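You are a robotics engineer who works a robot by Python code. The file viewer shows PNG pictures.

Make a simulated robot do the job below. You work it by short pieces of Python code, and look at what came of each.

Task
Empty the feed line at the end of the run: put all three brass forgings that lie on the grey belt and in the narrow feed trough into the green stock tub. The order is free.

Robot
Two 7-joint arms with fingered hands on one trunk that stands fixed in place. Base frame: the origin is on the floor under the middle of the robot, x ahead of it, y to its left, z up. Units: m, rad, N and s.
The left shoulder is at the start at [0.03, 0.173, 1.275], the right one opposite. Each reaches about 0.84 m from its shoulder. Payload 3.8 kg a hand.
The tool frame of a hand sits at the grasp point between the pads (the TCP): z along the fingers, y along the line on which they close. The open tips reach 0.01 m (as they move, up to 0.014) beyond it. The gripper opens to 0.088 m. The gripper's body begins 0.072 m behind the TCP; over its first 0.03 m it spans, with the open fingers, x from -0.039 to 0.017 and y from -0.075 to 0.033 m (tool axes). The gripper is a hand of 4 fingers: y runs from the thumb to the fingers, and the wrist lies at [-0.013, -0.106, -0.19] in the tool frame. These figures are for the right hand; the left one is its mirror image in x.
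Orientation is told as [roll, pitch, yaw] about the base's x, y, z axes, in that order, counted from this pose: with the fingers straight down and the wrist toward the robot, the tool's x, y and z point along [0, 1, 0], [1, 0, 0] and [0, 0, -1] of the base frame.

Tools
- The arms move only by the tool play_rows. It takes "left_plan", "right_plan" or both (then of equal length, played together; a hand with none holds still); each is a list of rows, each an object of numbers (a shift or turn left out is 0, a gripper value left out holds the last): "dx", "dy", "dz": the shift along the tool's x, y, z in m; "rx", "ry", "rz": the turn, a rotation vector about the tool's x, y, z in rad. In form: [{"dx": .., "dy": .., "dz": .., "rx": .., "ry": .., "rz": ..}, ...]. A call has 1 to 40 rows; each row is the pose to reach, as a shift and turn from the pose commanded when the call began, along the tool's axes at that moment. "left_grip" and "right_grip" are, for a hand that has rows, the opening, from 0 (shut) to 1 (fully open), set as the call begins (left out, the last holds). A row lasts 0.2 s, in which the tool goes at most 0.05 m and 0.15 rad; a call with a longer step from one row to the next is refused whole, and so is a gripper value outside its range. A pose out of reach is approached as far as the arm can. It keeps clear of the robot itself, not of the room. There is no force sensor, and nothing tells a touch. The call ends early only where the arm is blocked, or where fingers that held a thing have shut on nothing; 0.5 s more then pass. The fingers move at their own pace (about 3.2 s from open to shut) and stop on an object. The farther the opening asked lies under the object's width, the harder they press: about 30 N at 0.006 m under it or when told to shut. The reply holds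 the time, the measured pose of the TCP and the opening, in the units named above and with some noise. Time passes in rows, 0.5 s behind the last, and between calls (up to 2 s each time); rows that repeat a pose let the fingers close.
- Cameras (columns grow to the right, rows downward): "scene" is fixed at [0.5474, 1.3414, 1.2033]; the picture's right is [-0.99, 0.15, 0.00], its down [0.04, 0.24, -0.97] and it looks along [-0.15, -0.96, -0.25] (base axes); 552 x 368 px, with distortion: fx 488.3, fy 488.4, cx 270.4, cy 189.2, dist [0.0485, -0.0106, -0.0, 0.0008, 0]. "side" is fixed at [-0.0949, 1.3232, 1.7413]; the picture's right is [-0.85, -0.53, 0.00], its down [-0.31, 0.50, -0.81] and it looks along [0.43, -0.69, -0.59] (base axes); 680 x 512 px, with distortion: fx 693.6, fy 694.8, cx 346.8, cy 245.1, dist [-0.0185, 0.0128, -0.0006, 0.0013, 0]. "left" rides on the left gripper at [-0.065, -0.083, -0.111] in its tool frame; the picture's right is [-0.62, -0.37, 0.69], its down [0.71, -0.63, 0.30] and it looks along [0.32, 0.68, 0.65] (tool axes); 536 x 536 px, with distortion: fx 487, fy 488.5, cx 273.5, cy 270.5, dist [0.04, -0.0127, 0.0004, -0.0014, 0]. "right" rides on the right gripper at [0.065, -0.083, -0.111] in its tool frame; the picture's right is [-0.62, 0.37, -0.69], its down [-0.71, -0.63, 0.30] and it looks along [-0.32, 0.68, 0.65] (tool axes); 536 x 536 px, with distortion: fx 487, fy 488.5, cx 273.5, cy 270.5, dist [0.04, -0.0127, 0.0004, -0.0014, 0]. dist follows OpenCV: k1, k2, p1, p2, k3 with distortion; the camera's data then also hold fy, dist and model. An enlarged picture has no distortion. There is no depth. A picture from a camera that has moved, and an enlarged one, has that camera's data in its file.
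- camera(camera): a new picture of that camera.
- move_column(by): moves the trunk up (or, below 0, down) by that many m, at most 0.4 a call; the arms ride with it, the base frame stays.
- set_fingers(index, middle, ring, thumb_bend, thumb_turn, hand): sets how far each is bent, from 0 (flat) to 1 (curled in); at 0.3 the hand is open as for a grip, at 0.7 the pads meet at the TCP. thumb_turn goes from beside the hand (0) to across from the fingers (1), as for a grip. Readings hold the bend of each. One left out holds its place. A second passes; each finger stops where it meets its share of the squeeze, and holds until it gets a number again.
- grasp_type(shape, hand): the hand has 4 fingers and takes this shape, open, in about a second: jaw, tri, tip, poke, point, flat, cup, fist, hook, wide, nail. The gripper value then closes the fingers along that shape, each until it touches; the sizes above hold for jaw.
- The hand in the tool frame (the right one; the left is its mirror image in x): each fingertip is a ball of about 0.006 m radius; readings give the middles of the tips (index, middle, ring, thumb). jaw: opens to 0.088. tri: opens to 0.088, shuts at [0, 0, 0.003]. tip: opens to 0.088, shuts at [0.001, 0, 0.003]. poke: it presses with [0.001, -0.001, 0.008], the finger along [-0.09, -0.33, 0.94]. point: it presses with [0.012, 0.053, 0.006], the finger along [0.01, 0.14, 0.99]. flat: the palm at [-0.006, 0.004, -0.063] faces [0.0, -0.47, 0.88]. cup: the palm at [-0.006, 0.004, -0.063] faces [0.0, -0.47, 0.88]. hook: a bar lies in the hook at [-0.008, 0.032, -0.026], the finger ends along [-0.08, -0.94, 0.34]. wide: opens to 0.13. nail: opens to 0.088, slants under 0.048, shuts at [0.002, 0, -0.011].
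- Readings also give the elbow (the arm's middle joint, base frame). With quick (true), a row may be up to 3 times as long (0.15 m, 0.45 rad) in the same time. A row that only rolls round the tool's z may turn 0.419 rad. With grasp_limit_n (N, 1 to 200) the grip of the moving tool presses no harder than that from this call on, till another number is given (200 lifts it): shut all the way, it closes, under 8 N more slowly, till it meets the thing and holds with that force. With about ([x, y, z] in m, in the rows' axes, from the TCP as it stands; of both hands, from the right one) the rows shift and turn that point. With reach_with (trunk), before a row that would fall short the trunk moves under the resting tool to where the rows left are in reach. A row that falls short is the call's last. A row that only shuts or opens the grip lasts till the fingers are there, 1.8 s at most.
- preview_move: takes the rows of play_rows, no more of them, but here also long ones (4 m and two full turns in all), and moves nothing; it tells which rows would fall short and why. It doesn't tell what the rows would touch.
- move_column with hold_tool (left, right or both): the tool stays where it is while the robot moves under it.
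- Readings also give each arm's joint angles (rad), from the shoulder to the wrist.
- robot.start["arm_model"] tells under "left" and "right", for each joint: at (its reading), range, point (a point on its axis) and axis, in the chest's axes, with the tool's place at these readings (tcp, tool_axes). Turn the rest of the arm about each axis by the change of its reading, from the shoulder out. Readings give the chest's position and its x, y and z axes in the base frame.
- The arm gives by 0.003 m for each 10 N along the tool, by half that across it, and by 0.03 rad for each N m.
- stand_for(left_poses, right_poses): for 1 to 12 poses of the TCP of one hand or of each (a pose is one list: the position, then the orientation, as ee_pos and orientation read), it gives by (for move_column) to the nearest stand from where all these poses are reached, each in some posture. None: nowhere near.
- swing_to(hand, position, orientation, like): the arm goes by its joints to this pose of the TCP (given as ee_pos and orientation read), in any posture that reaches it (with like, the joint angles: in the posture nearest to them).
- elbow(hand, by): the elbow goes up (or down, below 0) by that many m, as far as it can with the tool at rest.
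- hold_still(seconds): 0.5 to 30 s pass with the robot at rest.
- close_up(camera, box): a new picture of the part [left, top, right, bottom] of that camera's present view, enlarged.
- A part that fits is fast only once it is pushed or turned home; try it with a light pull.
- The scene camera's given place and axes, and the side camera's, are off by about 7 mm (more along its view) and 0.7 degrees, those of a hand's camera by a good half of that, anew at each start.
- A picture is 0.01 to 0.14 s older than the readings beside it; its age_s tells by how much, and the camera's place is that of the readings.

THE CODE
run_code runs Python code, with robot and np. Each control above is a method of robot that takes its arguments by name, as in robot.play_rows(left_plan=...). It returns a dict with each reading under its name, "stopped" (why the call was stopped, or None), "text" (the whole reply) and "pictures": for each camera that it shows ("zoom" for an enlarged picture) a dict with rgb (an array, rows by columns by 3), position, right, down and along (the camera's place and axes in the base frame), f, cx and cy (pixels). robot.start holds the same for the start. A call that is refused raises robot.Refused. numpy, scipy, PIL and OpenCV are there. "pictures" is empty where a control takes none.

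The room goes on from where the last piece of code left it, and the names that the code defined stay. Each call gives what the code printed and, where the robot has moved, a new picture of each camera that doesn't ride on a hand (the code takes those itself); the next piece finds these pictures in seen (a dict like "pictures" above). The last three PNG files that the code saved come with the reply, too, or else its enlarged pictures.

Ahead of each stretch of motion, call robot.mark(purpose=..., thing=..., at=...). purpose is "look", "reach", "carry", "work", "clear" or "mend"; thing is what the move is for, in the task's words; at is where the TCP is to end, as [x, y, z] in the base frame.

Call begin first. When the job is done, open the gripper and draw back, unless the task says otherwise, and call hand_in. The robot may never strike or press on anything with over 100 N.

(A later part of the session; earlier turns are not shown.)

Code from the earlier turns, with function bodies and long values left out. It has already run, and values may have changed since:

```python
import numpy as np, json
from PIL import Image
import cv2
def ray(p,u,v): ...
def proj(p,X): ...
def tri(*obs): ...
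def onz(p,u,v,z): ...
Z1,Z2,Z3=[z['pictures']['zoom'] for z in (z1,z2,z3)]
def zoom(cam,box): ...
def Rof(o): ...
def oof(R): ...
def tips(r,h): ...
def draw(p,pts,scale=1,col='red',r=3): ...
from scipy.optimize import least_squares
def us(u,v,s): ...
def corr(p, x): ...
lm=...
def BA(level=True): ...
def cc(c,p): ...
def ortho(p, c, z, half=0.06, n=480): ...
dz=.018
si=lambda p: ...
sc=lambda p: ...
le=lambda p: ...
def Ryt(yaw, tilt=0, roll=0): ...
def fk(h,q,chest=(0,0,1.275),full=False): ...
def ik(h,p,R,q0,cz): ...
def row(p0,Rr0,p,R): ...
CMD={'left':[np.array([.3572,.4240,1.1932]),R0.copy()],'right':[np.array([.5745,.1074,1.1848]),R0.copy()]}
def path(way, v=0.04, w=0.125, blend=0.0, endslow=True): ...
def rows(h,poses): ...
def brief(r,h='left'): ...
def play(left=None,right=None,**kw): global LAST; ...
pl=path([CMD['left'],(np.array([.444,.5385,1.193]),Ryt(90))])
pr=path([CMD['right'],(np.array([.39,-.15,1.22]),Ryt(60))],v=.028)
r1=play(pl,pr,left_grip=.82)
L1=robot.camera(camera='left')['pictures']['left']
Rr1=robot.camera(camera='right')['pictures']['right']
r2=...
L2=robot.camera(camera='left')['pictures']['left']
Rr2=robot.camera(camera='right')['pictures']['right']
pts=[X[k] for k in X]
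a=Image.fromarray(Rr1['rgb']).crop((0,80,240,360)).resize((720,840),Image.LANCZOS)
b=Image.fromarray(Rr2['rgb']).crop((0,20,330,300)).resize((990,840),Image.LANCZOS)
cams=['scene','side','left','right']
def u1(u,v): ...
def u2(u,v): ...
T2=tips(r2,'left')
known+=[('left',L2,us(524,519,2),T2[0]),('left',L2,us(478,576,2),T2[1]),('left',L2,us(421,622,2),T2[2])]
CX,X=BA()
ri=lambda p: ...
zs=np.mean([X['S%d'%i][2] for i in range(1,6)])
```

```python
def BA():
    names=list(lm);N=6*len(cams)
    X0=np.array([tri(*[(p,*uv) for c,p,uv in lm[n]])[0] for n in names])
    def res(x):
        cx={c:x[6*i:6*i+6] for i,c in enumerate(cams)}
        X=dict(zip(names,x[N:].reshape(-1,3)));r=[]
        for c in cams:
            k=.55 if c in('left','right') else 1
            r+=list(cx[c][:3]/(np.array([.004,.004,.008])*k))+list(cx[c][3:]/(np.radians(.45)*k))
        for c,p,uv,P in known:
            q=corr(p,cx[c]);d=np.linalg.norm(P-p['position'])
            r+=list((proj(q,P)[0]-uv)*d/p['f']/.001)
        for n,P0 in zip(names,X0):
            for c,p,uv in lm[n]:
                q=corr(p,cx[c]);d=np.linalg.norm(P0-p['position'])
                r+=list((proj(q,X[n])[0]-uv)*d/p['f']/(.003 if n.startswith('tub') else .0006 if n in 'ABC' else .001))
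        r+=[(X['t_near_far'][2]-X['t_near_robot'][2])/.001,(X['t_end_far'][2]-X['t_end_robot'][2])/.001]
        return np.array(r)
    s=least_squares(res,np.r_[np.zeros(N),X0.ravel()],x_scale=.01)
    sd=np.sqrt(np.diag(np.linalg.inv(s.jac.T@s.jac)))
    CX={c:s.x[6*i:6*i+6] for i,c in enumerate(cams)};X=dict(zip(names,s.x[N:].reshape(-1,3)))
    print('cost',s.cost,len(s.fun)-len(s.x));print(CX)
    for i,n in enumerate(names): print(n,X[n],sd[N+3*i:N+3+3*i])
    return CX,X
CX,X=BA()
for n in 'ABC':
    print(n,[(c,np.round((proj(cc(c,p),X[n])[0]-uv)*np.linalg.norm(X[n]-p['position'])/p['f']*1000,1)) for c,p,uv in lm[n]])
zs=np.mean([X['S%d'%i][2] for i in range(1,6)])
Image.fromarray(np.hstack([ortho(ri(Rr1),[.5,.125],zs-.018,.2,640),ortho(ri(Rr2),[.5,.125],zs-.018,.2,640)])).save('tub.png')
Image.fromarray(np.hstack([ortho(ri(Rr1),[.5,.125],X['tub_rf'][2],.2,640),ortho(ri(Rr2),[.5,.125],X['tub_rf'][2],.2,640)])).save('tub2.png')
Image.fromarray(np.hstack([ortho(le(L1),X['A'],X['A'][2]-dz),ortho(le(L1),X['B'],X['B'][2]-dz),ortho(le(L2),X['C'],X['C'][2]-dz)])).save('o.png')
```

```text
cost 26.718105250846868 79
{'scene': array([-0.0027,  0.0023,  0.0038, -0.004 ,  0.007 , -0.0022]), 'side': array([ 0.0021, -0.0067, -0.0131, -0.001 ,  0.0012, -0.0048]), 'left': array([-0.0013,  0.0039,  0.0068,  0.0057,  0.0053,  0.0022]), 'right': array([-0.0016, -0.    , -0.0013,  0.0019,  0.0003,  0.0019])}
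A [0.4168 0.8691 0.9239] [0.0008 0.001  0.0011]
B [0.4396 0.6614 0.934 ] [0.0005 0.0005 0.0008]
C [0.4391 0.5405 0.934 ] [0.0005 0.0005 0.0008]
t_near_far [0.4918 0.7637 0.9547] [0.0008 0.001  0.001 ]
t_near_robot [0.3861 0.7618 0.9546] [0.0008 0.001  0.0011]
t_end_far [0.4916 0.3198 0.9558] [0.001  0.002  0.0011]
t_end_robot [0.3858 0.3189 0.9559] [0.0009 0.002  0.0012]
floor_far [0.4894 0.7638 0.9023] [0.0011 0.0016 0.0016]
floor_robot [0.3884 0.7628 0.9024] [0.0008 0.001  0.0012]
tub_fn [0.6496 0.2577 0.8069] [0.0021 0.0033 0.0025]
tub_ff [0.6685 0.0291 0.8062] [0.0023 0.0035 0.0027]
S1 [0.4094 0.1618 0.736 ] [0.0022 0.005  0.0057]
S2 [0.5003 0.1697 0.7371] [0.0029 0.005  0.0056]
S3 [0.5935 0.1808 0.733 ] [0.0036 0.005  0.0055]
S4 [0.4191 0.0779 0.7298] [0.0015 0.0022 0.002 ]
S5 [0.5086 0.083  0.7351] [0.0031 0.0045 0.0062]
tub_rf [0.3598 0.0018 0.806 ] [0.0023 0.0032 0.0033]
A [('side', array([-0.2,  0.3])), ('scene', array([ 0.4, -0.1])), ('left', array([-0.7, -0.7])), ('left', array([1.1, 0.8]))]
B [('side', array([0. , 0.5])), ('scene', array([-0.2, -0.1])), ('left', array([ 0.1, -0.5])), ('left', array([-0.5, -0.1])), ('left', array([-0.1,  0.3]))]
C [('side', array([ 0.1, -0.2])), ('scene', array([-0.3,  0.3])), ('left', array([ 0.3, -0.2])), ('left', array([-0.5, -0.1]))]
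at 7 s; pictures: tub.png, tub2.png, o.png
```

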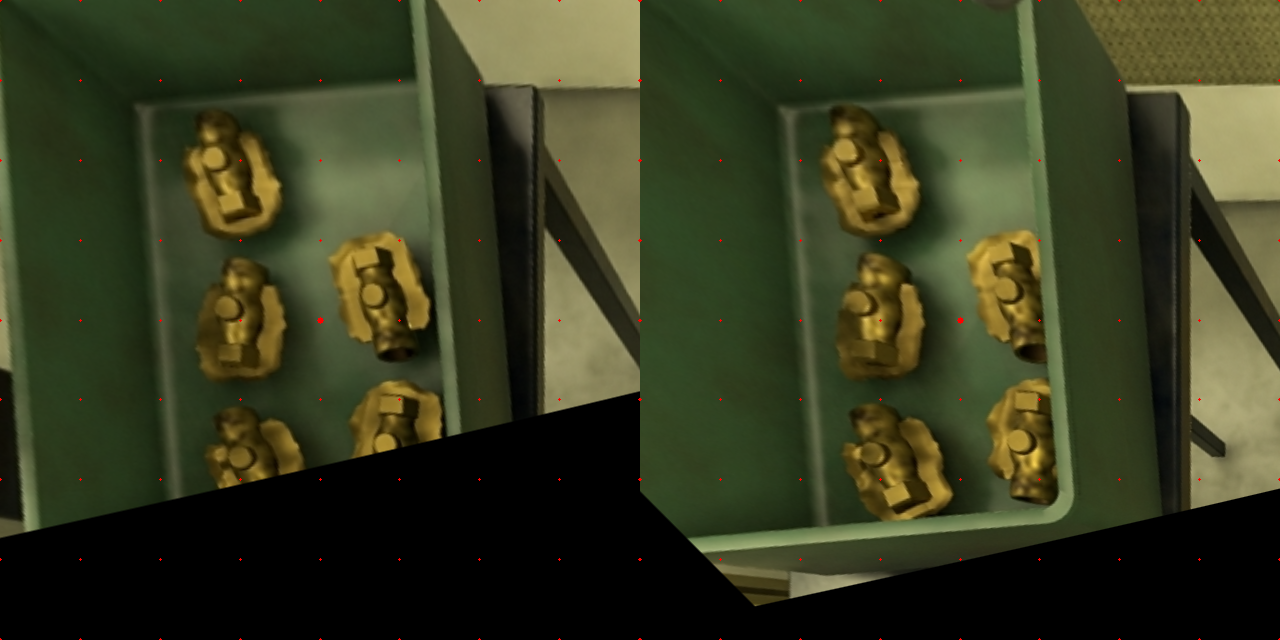

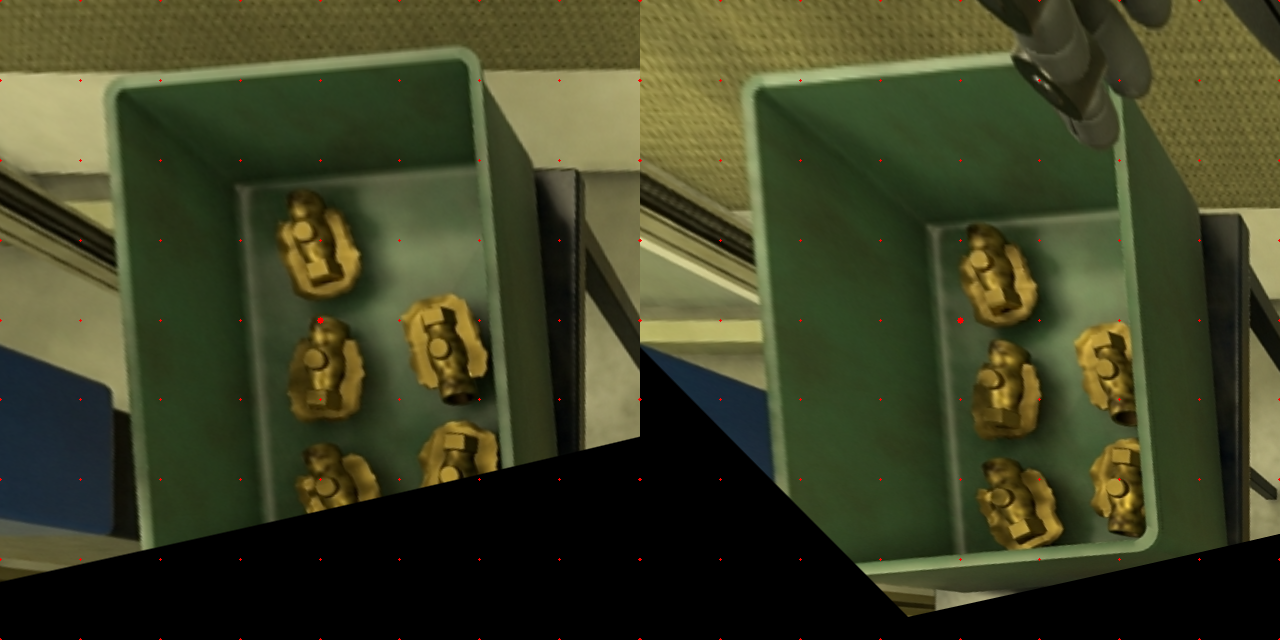

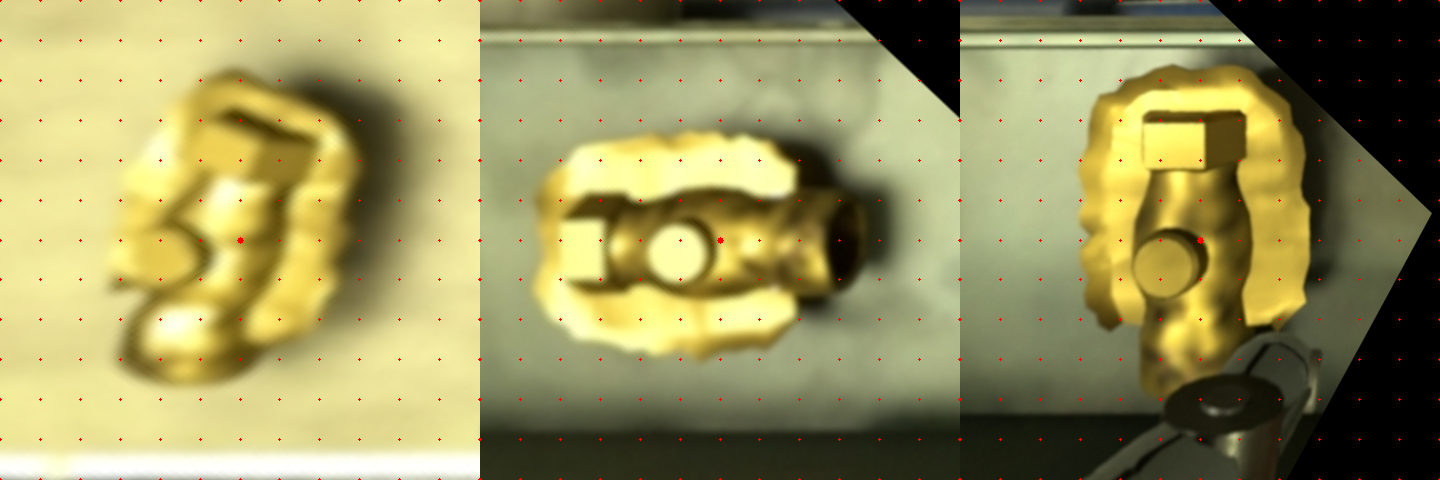

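```python
gC=np.array([.4450,.5413,.9132])
r=play(path([CMD['left'],(gC+[0,0,.03],Ryt(90)),(gC,Ryt(90),.6)],v=.022))
L3=robot.camera(camera='left')['pictures']['left']
if not r['stopped']:
    r=play([tuple(CMD['left'])],left_grip=0,grasp_limit_n=20)
L4=robot.camera(camera='left')['pictures']['left']
Image.fromarray(np.hstack([L3['rgb'],L4['rgb']])).save('h.png')
draw(zoom('scene',[215,185,307,247]),[],1.5).save('s.png')
draw(zoom('side',[262,250,376,336]),[],1).save('s2.png')
```

```text
t 8.2 stopped None
  ee_pos [0.4455, 0.5424, 0.914]
  orientation [0.002, -0.002, 1.57]
  opening 0.0705
  bend [0.37, 0.38, 0.37, 0.38, 0.98]
  fingertips [[-0.0048, 0.0421, 0.003], [0.0089, 0.0424, 0.0028], [0.0233, 0.0421, 0.0], [-0.0007, -0.0426, 0.0016]]
  joint angles [0.096, 0.639, -0.632, 1.609, -0.897, 0.607, 1.71]
  elbow [0.2438, 0.293, 1.2861]
  chest [-0.0002, -0.0006, 1.0756]
t 10.9 stopped None
  ee_pos [0.4464, 0.5429, 0.9148]
  orientation [0.0, 0.0, 1.568]
  opening 0.0353
  bend [0.54, 0.63, 0.62, 0.52, 1.0]
  fingertips [[-0.0058, 0.0244, 0.0033], [0.0103, 0.0147, 0.0015], [0.0228, 0.0158, -0.0014], [-0.0004, -0.027, 0.0021]]
  joint angles [0.098, 0.639, -0.63, 1.609, -0.895, 0.606, 1.707]
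  elbow [0.2416, 0.2973, 1.2888]
  chest [0.0001, -0.0003, 1.0755]
at 11 s; pictures: scene, side, h.png, s.png, s2.png
```

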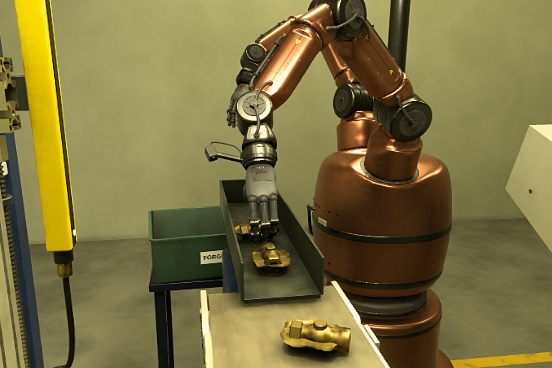

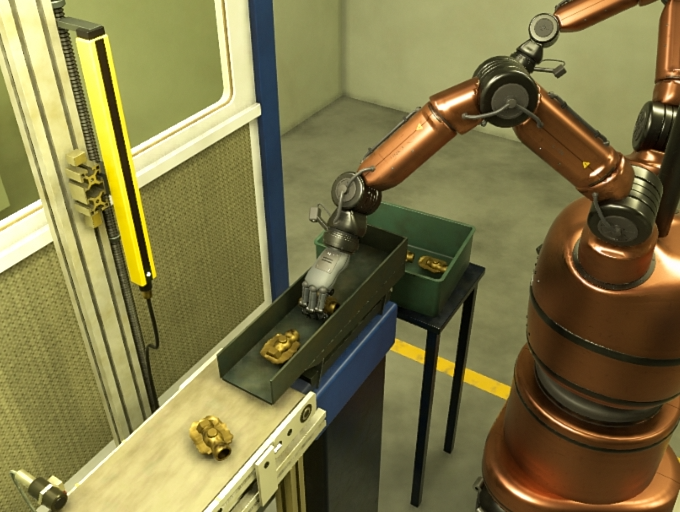

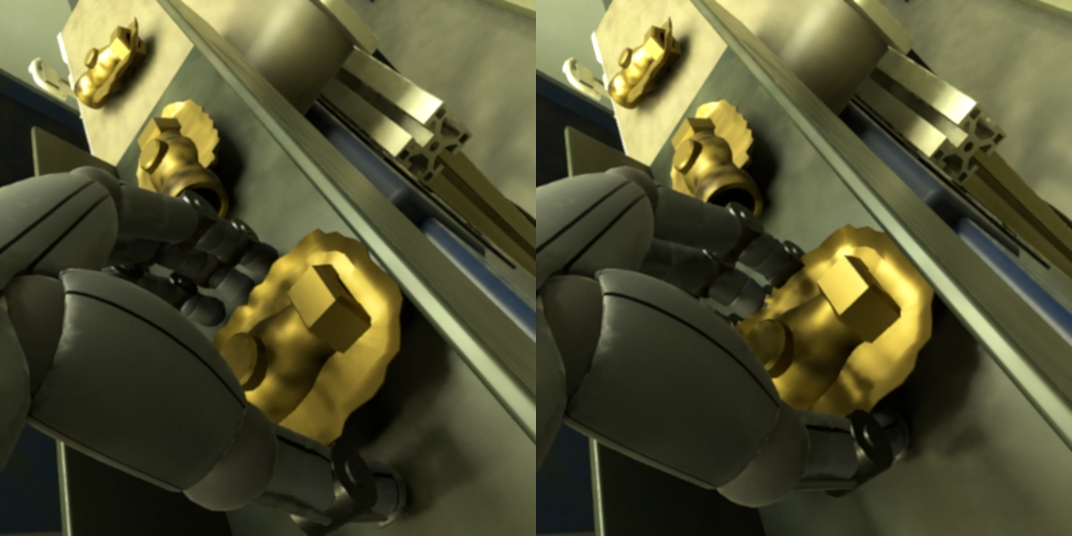

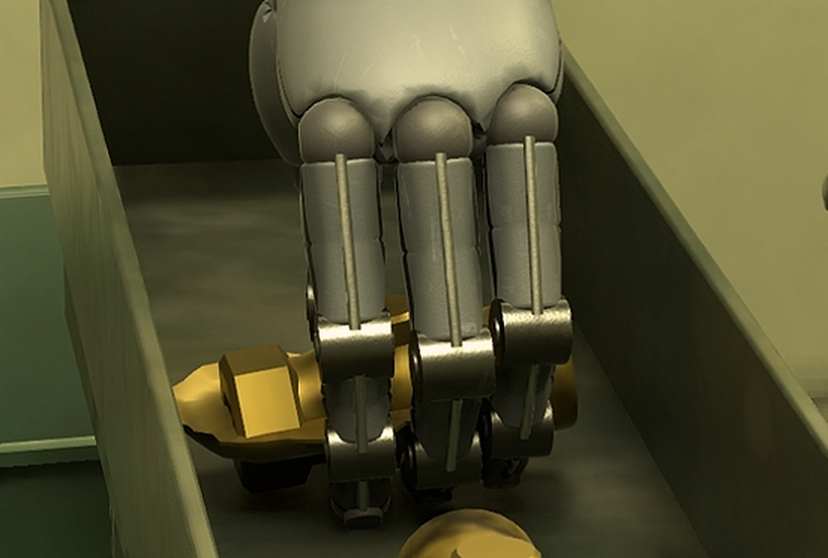

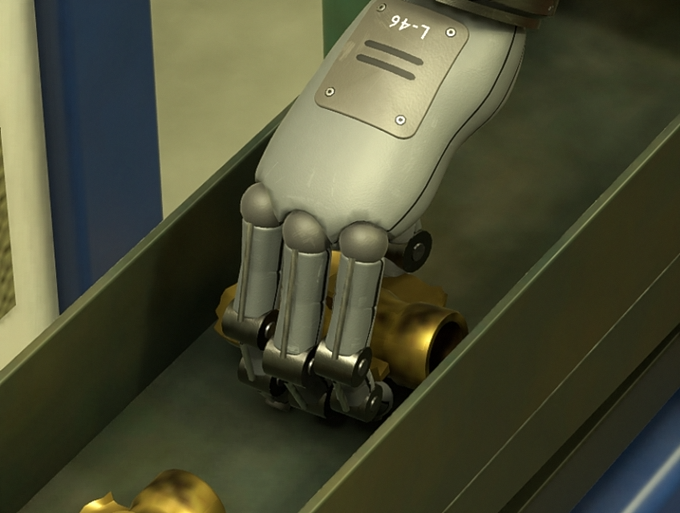

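```python
L4=robot.camera(camera='left')['pictures']['left']
draw(L4,[],2).save('l.png')
Rz=zoom('right',[0,10,300,310])
G_sc=zoom('scene',[215,190,307,252]);draw(G_sc,[],2).save('s.png')
def grid(im,c,half,n,step=.02):
    im=im.copy()
    for x in np.arange(np.ceil((c[0]-half)/step)*step,c[0]+half,step):
        v=int((c[0]+half-x)/(2*half)*(n-1));cv2.putText(im,'%.2f'%x,(2,v+4),0,.45,(255,255,255),1)
        for y in np.arange(np.ceil((c[1]-half)/step)*step,c[1]+half,step):
            u=int((c[1]+half-y)/(2*half)*(n-1));cv2.circle(im,(u,v),1,(255,255,255),-1);cv2.putText(im,'%.2f'%y,(u-14,12),0,.45,(255,255,255),1)
    return im
cT=[.5,.13]
Image.fromarray(grid(np.clip(ortho(ri(Rz),cT,.7135,.16,1000)*1.5,0,255).astype(np.uint8),cT,.16,1000)).save('tub.png')
```

```text
at 11 s; pictures: l.png, s.png, tub.png
```

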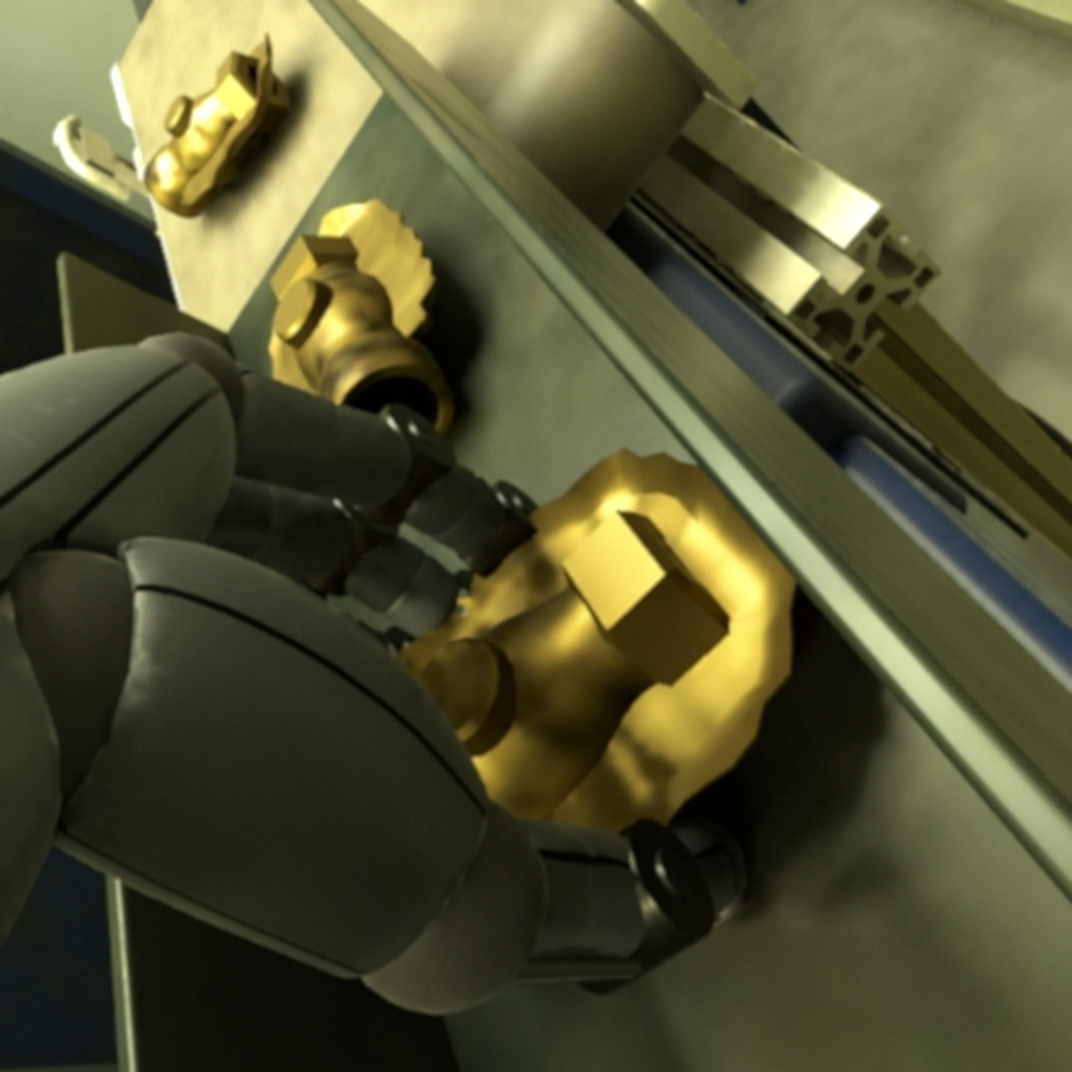

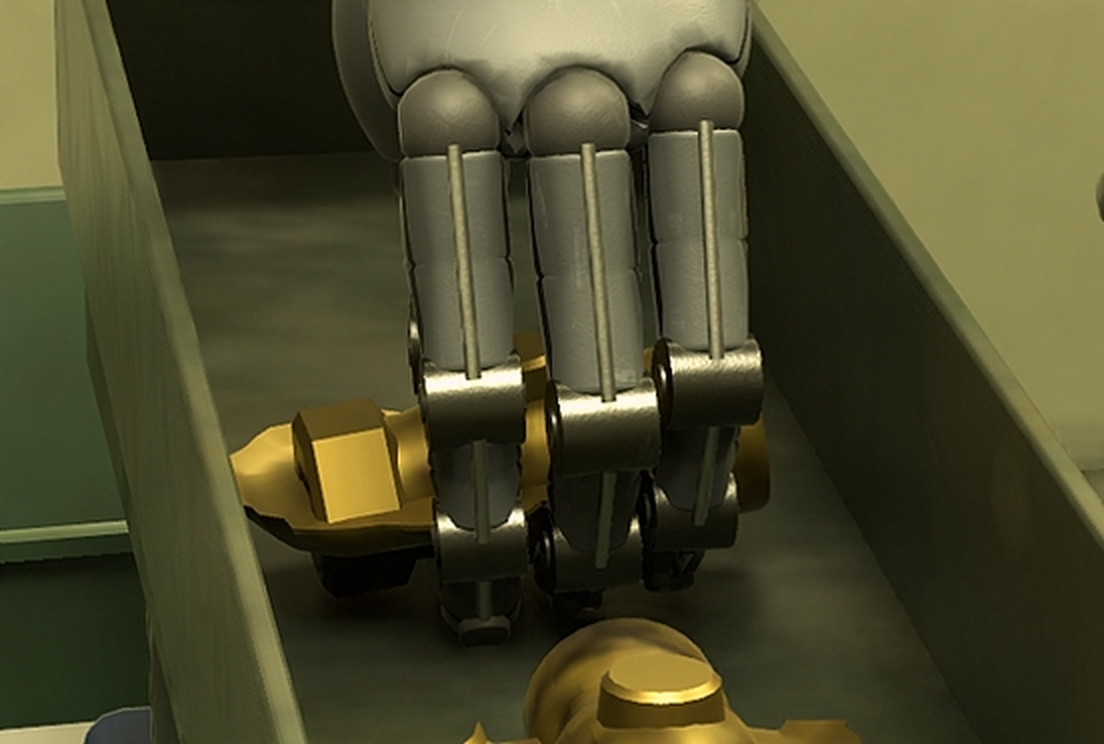

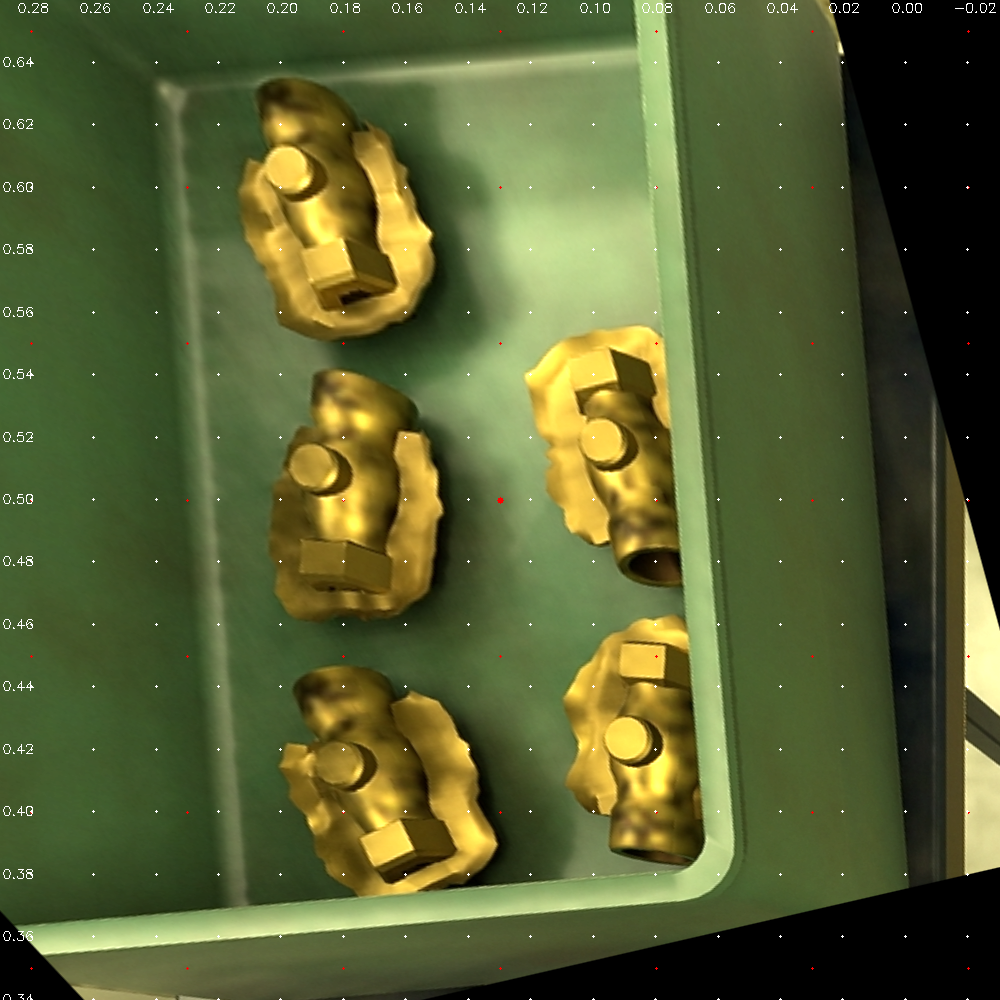

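```python
hx,e=tri((le(L4),*us(615,570,2)),(sc(G_sc),*us(338,420,2)));print('hex',hx,e)
bs=onz(le(L4),*us(457,687,2),hx[2]+.0055);print('boss',bs)
print('tool',Rof(r['left_orientation']).T@(bs-r['left_ee_pos']),Rof(r['left_orientation']).T@(hx-r['left_ee_pos']))
tC=np.array([.457,.116,.724])
pl=path([CMD['left'],(gC+[-.002,0,.04],Ryt(90),.45),(np.array([.443,.53,1.01]),Ryt(90),.8),(np.array([.452,.21,1.01]),Ryt(25)),(np.array([.457,.116,.88]),Ryt(5)),(tC+[0,0,.075],Ryt(5),.8)],v=.042,blend=.9)
pv=robot.preview_move(left_plan=rows('left',pl));print(len(pl),pv['text'])
print(np.array([p for p,R in pl]))
if 'every row is in reach' in pv['text']:
    robot.mark(purpose='carry',thing='brass forging from the feed trough, into the green stock tub',at=list(map(float,tC)))
    r=play(pl)
    L5=robot.camera(camera='left')['pictures']['left'];Rr5=robot.camera(camera='right')['pictures']['right']
    draw(L5,[],2).save('l.png');draw(Rr5,[],2).save('r.png')
```

```text
hex [0.467  0.5446 0.9296] [0.00019538508299101886, 0.0001953850829908738]
boss [0.4396 0.547  0.9351]
tool [ 0.0068  0.004  -0.0203] [-0.0206  0.0018 -0.0148]
23 every row is in reach
left fingertips at the last pose, as now bent (base frame): [[0.481, 0.114, 0.796], [0.471, 0.128, 0.797], [0.471, 0.141, 0.8], [0.43, 0.114, 0.797]]
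[[0.4449 0.5413 0.9144]
 [0.4446 0.5413 0.9212]
 [0.4439 0.541  0.9362]
 [0.4433 0.539  0.9587]
 [0.4431 0.5319 0.9847]
 [0.4435 0.514  1.0034]
 [0.4443 0.4845 1.0096]
 [0.4453 0.4499 1.01  ]
 [0.4462 0.4151 1.01  ]
 [0.4472 0.3802 1.01  ]
 [0.4482 0.3453 1.01  ]
 [0.4492 0.3104 1.01  ]
 [0.4502 0.2756 1.01  ]
 [0.4512 0.2413 1.0082]
 [0.4522 0.2099 0.9968]
 [0.4535 0.183  0.9714]
 [0.4547 0.1584 0.9387]
 [0.4559 0.136  0.905 ]
 [0.4567 0.1213 0.8716]
 [0.457  0.1164 0.8389]
 [0.457  0.116  0.8132]
 [0.457  0.116  0.8011]
 [0.457  0.116  0.799 ]]
t 16.0 stopped None
  ee_pos [0.4578, 0.1164, 0.7985]
  orientation [0.002, 0.004, 0.085]
  opening 0.0274
  bend [0.66, 0.68, 0.66, 0.57, 1.0]
  fingertips [[-0.006, 0.0134, -0.0002], [0.0086, 0.0104, 0.0007], [0.0217, 0.0119, -0.0002], [0.0006, -0.0208, 0.0013]]
  joint angles [-0.033, 0.822, 0.035, 2.232, -2.508, 0.688, 2.505]
  elbow [0.2882, 0.2319, 1.2596]
  chest [0.0004, -0.0002, 1.0753]
at 16 s; pictures: scene, side, l.png, r.png
```

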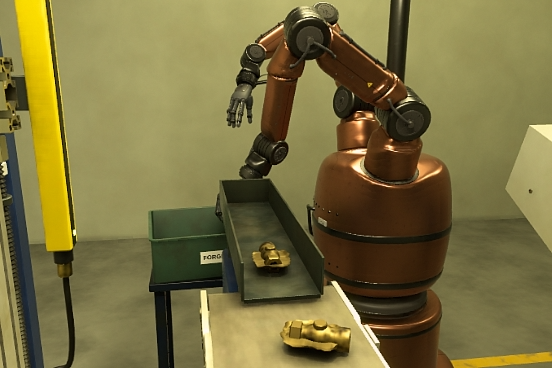

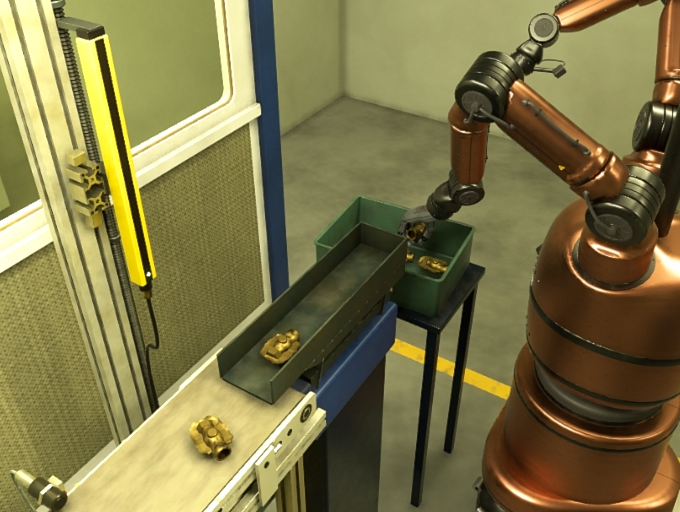

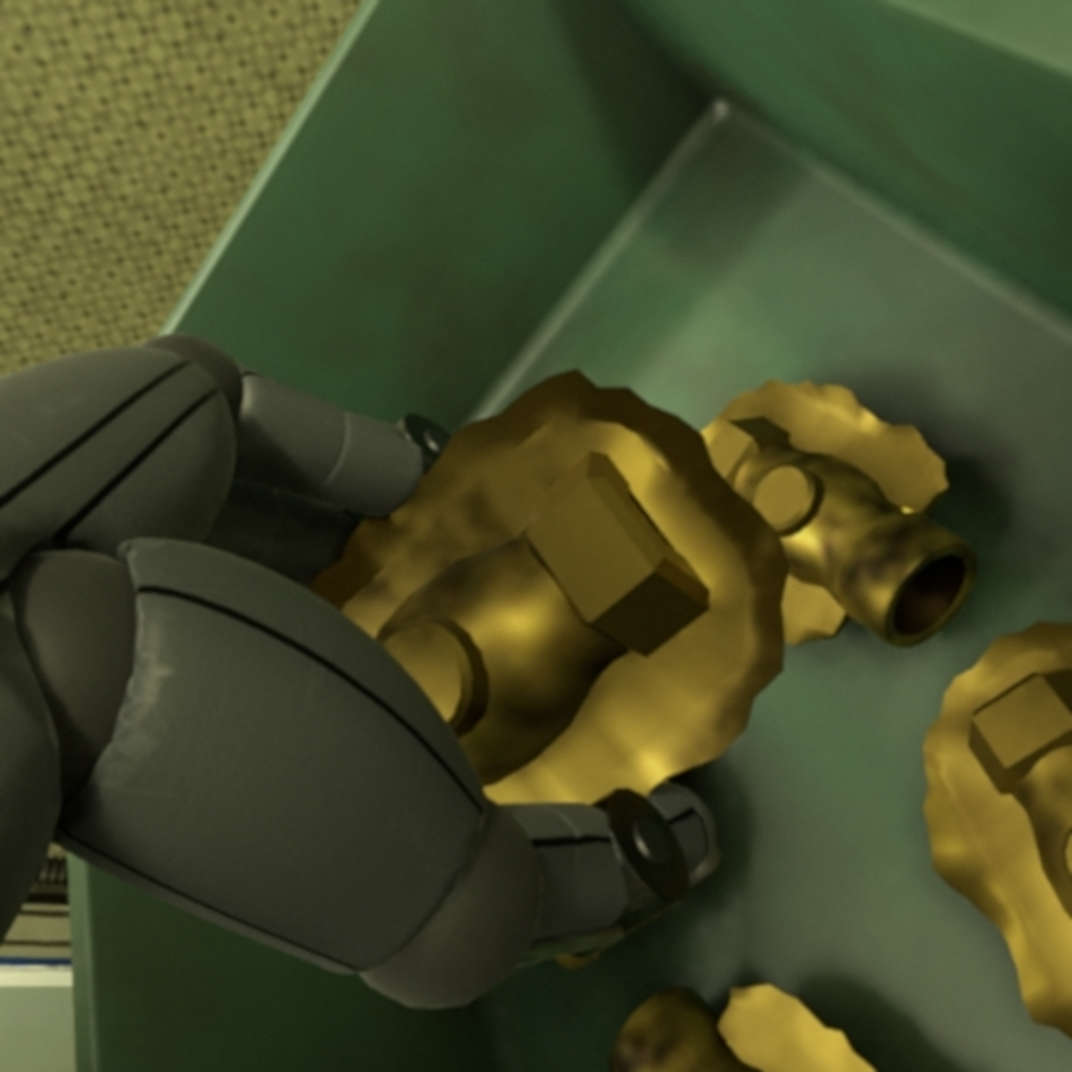

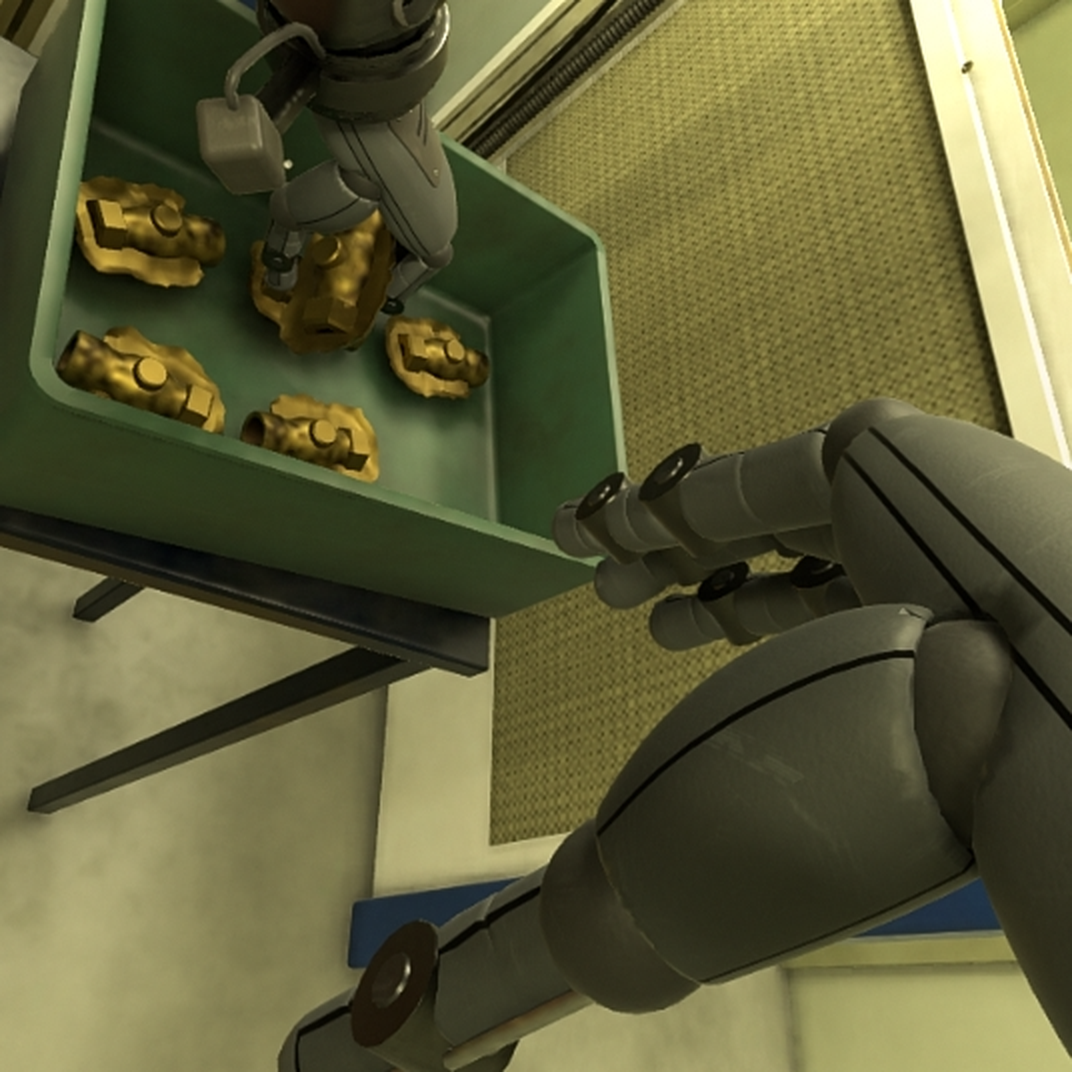

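```python
Rt=Rof(r['left_orientation']);pt=np.array(r['left_ee_pos'])
for n,a,b in (('hex',(595,548),(331,310)),('boss',(418,680),(326,247))):
    P,e=tri((le(L5),*us(*a,2)),(ri(Rr5),*us(*b,2)));print(n,P,e,Rt.T@(P-pt))
print('S5',tri((le(L5),*us(783,497,2)),(ri(Rr5),*us(324,432,2))))
print('S4hex',tri((le(L5),*us(1020,720,2)),(ri(Rr5),*us(198,403,2))))
Image.fromarray(grid(np.clip(ortho(le(L5),cT,.7135,.16,1000)*1.5,0,255).astype(np.uint8),cT,.16,1000)).save('tub.png')
draw(zoom('side',[365,180,479,286]),[],1.5).save('s.png')
pl=path([CMD['left'],(tC,Ryt(5))],v=.02)
print(robot.preview_move(left_plan=rows('left',pl))['text'])
print(ik('left',tC,Ryt(5),r['left_joint angles'],1.075))
```

```text
hex [0.4637 0.0949 0.8121] [0.003420299685282545, 0.0034202996852823464] [-0.0219  0.004  -0.0137]
boss [0.4427 0.1037 0.8397] [0.0054407462697345565, 0.005440746269734625] [-0.0113 -0.0163 -0.0411]
S5 (array([0.516 , 0.0922, 0.7228]), [0.002482404192021543, 0.002482404192021391])
S4hex (array([0.4506, 0.0851, 0.7101]), [0.0014150561676441104, 0.0014150561676441068])
every row is in reach
left fingertips at the last pose, as now bent (base frame): [[0.464, 0.112, 0.724], [0.462, 0.126, 0.724], [0.465, 0.139, 0.725], [0.45, 0.115, 0.725]]
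(array([ 0.0565,  1.0544,  0.0443,  2.1298, -2.6652,  0.804 ,  2.5941]), np.float64(1.2624147051672036e-07))
at 16 s; pictures: scene, side, tub.png, s.png
```

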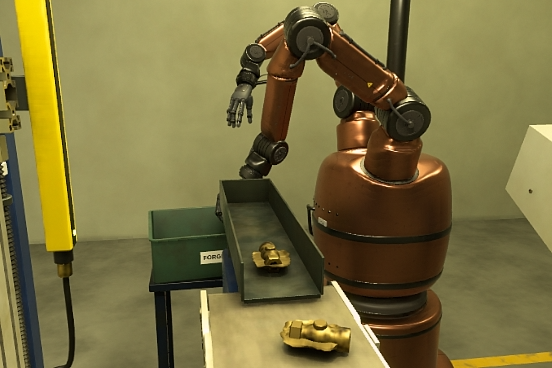

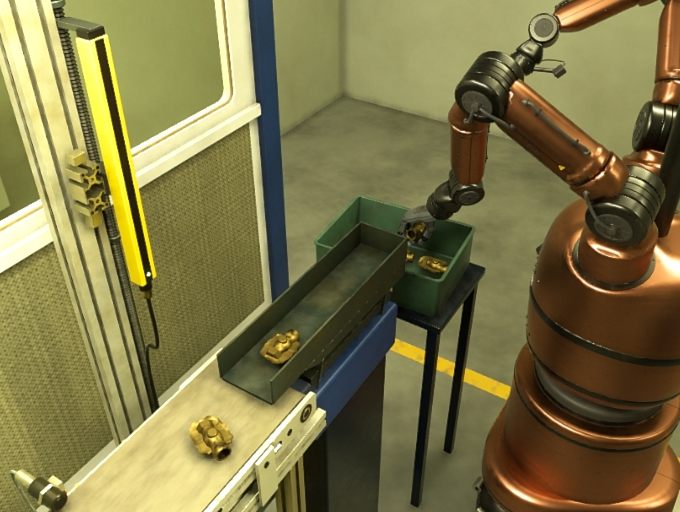

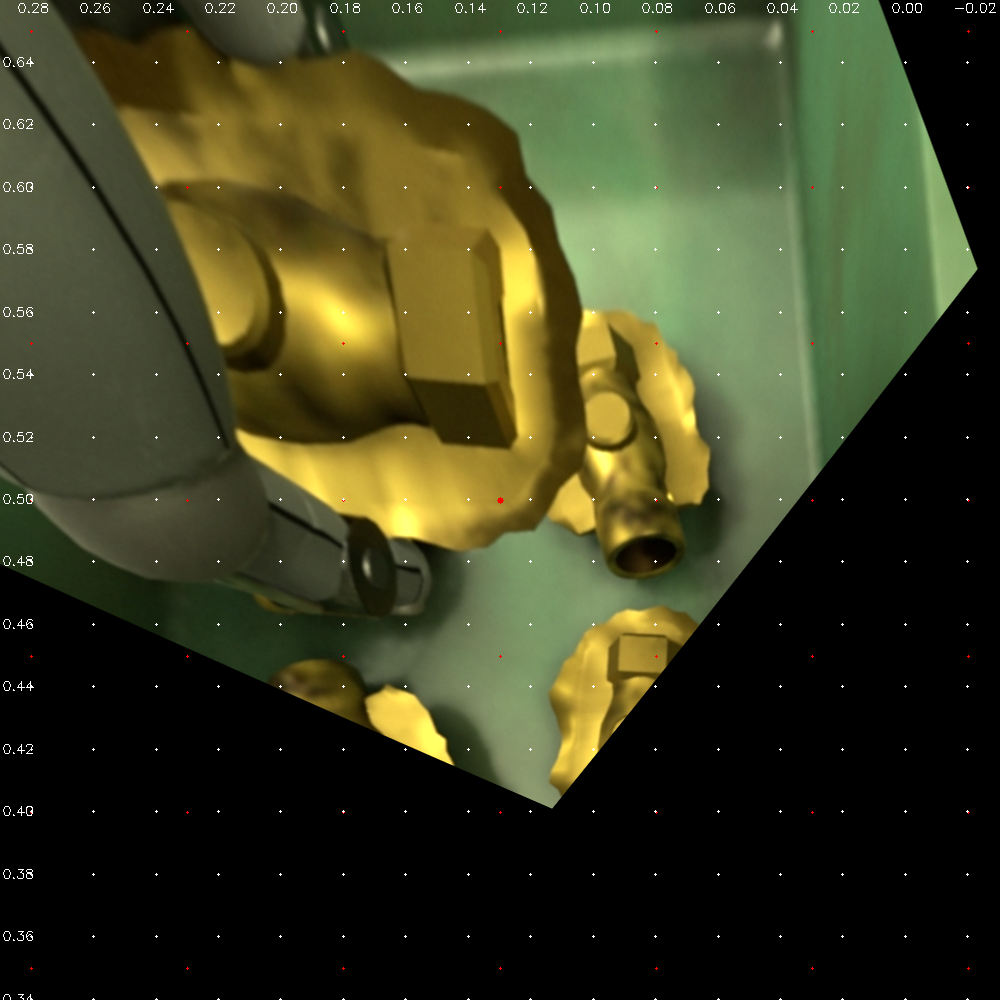

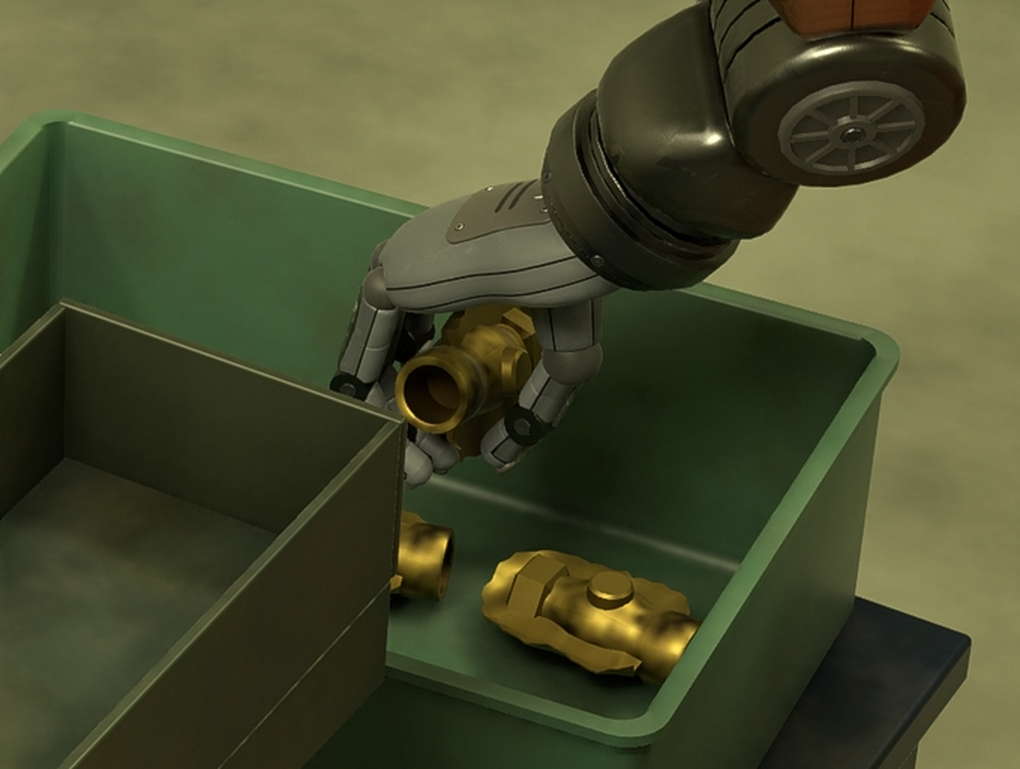

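```python
Z5=zoom('side',[365,180,479,286])
lm['S4']=[('right',Rr1,u1(10,534)),('right',Rr2,u2(946,498)),('side',Z5,us(611,583,1.5))]
lm['S5']+=[('left',L5,us(783,497,2))]
lm['S4hex']=[('left',L5,us(1020,720,2)),('right',Rr2,u2(1018,542)),('right',Rr1,u1(73,559)),('side',Z5,us(540,569,1.5))]
lm['S5mouth']=[('left',L5,us(930,596,2)),('right',Rr1,u1(149,589)),('side',Z5,us(446,564,1.5))]
lm['A']+=[('left',L4,us(176,114,2))];lm['B']+=[('left',L4,us(296,310,2))];lm['t_near_robot']+=[('left',L4,us(63,257,2))]
CX,X=BA()
for n,obs in (('boss',((le(L5),*us(418,680,2)),(ri(Rr5),*us(326,247,2)),(si(Z5),*us(521,370,1.5)))),('hex',((le(L5),*us(595,548,2)),(si(Z5),*us(532,335,1.5))))):
    P,e=tri(*obs);print(n,P,e,Rt.T@(P-pt))
draw(si(Z5),list(tips(r,'left'))+[pt],1.5).save('s.png')
Rz5=zoom('right',[100,70,230,200]);draw(ri(Rz5),list(tips(r,'left'))+[pt],1.5).point(lambda v:min(255,v*1.8)).save('r.png')
```

```text
cost 31.33312703798702 95
{'scene': array([-0.0029,  0.0019,  0.0042, -0.0043,  0.007 , -0.0015]), 'side': array([ 0.0039, -0.0064, -0.0125, -0.0007, -0.0005, -0.0034]), 'left': array([-0.0009,  0.0039,  0.0063,  0.0065,  0.0043,  0.0032]), 'right': array([-0.001 , -0.0024, -0.0006,  0.0055,  0.0024,  0.0022])}
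A [0.4171 0.869  0.9241] [0.0008 0.0008 0.001 ]
B [0.4398 0.6613 0.9342] [0.0005 0.0005 0.0007]
C [0.4394 0.5404 0.9341] [0.0005 0.0004 0.0007]
t_near_far [0.4922 0.7635 0.9551] [0.0007 0.0009 0.0009]
t_near_robot [0.3866 0.7621 0.9554] [0.0007 0.0009 0.0009]
t_end_far [0.4918 0.3203 0.9561] [0.0009 0.002  0.0011]
t_end_robot [0.3861 0.3195 0.9562] [0.0009 0.002  0.0011]
floor_far [0.4897 0.7638 0.9027] [0.001  0.0016 0.0016]
floor_robot [0.3887 0.7629 0.9027] [0.0008 0.0009 0.0012]
tub_fn [0.6492 0.2617 0.8097] [0.0019 0.0024 0.002 ]
tub_ff [0.6681 0.0334 0.8085] [0.0022 0.0027 0.0024]
S1 [0.4105 0.168  0.7357] [0.0018 0.004  0.0055]
S2 [0.5016 0.1758 0.7373] [0.0025 0.004  0.0054]
S3 [0.5951 0.187  0.7337] [0.0033 0.004  0.0053]
S4 [0.4195 0.0818 0.7328] [0.001  0.0009 0.0014]
S5 [0.5114 0.0904 0.7325] [0.0018 0.0013 0.0029]
tub_rf [0.36   0.0053 0.8079] [0.002  0.0026 0.0031]
S4hex [0.4456 0.0814 0.7275] [0.0009 0.0007 0.0015]
S5mouth [0.4797 0.0824 0.7167] [0.001  0.0007 0.0015]
boss [0.4468 0.113  0.8316] [0.005855623200406702, 0.002375742038944953, 0.004276351108553939] [-0.0024 -0.0114 -0.0331]
hex [0.4524 0.0899 0.8267] [0.0013314714104043738, 0.0013314714104044904] [-0.0259 -0.0078 -0.0282]
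at 16 s; pictures: s.png, r.png
```

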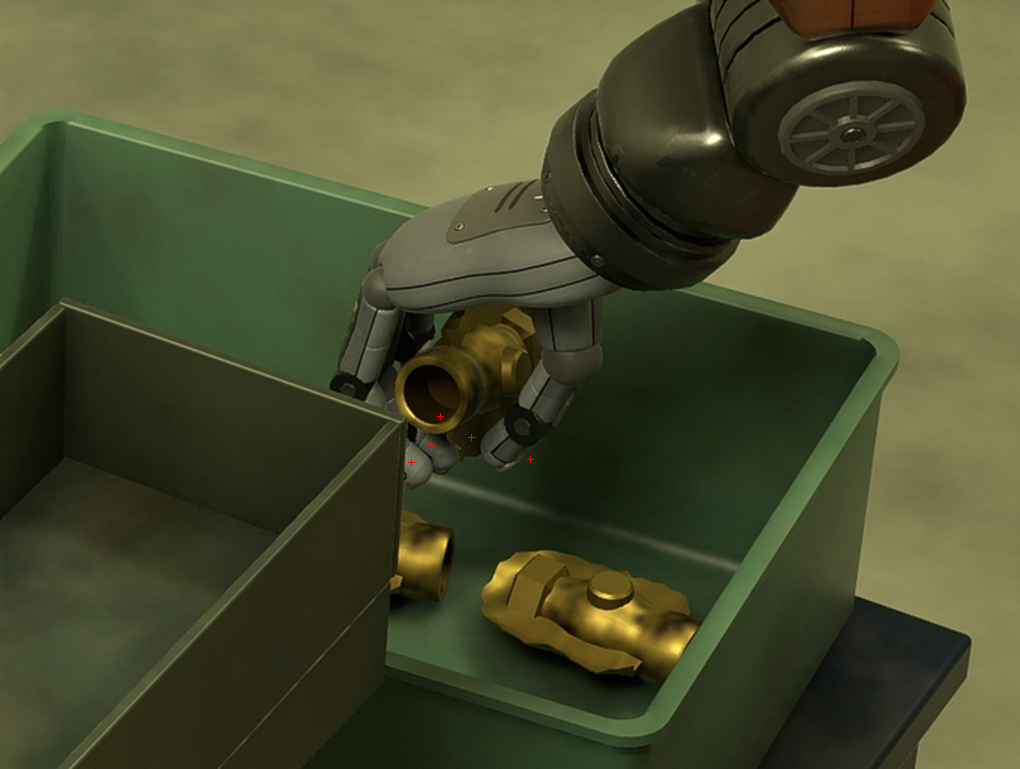

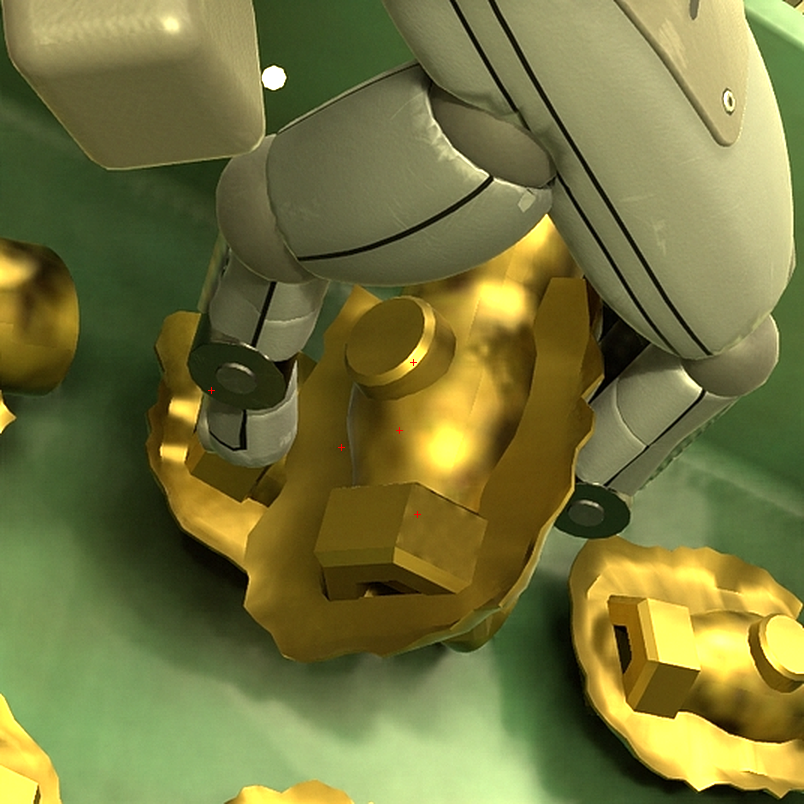

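```python
tC=np.array([.457,.123,.7175])
robot.mark(purpose='carry',thing='brass forging from the feed trough, into the green stock tub',at=list(map(float,tC)))
r=play(path([CMD['left'],(tC+[0,0,.025],Ryt(2)),(tC,Ryt(2),.55)],v=.024))
if not r['stopped']:
    robot.mark(purpose='clear',thing='brass forging in the green stock tub',at=[.457,.123,.86])
    r=play([tuple(CMD['left'])],left_grip=1)
L6=robot.camera(camera='left')['pictures']['left'];Rr6=zoom('right',[0,10,300,310])
Image.fromarray(np.hstack([L6['rgb'],Rr6['rgb']])).point(lambda v:min(255,v*1.5)).save('h.png')
draw(zoom('side',[365,200,479,306]),[],1.5).save('s.png')
```

```text
t 16.9 stopped stopped in row 2 (left hand): the held thing left the tool; the commanded pose is now the measured one
  ee_pos [0.456, 0.1177, 0.7885]
  orientation [0.002, 0.006, 0.077]
  opening 0.0005
  bend [0.68, 0.71, 0.7, 0.69, 1.0]
  fingertips [[-0.0052, 0.0085, 0.0038], [0.0093, 0.0033, 0.0026], [0.0235, 0.006, -0.0002], [0.0005, -0.0079, 0.0014]]
  joint angles [-0.012, 0.848, 0.04, 2.224, -2.543, 0.702, 2.515]
  elbow [0.2943, 0.2342, 1.2525]
  chest [0.0003, -0.0001, 1.0753]
time_s: 16.9
left_ee_pos: [0.456, 0.1177, 0.7885]
left_orientation: [0.002, 0.006, 0.077]
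left_opening: 0.0005
left_shape: jaw
left_bend: [0.68, 0.71, 0.7, 0.69, 1.0]
left_fingertips: [[-0.0052, 0.0085, 0.0038], [0.0093, 0.0033, 0.0026], [0.0235, 0.006, -0.0002], [0.0005, -0.0079, 0.0014]]
left_joint angles: [-0.012, 0.848, 0.04, 2.224, -2.543, 0.702, 2.515]
left_elbow: [0.2943, 0.2342, 1.2525]
right_ee_pos: [0.3912, -0.15, 1.0202]
right_orientation: [-0.003, -0.002, 1.046]
right_opening: 0.0876
right_shape: jaw
right_bend: [0.3, 0.3, 0.3, 0.3, 0.97]
right_fingertips: [[0.0051, 0.0492, 0.0013], [-0.0088, 0.0493, 0.0032], [-0.0225, 0.0502, 0.0002], [-0.0004, -0.05, 0.0016]]
right_joint angles: [1.241, 0.321, 1.33, 2.169, -0.182, 0.574, -0.941]
right_elbow: [0.1, -0.3639, 1.326]
left joints allow a turn about the tool's z of: [6.109, -3.491]
trunk travel left (down, up): [-0.082, 0.508]
chest position: [0.0003, -0.0001, 1.0753]
chest axes: [[1.0, 0.0, -0.0004], [0.0, 1.0, -0.0001], [0.0004, 0.0001, 1.0]]
stopped in row 2 (left hand): the held thing left the tool; the commanded pose is now the measured one
at 17 s; pictures: scene, side, h.png, s.png
```

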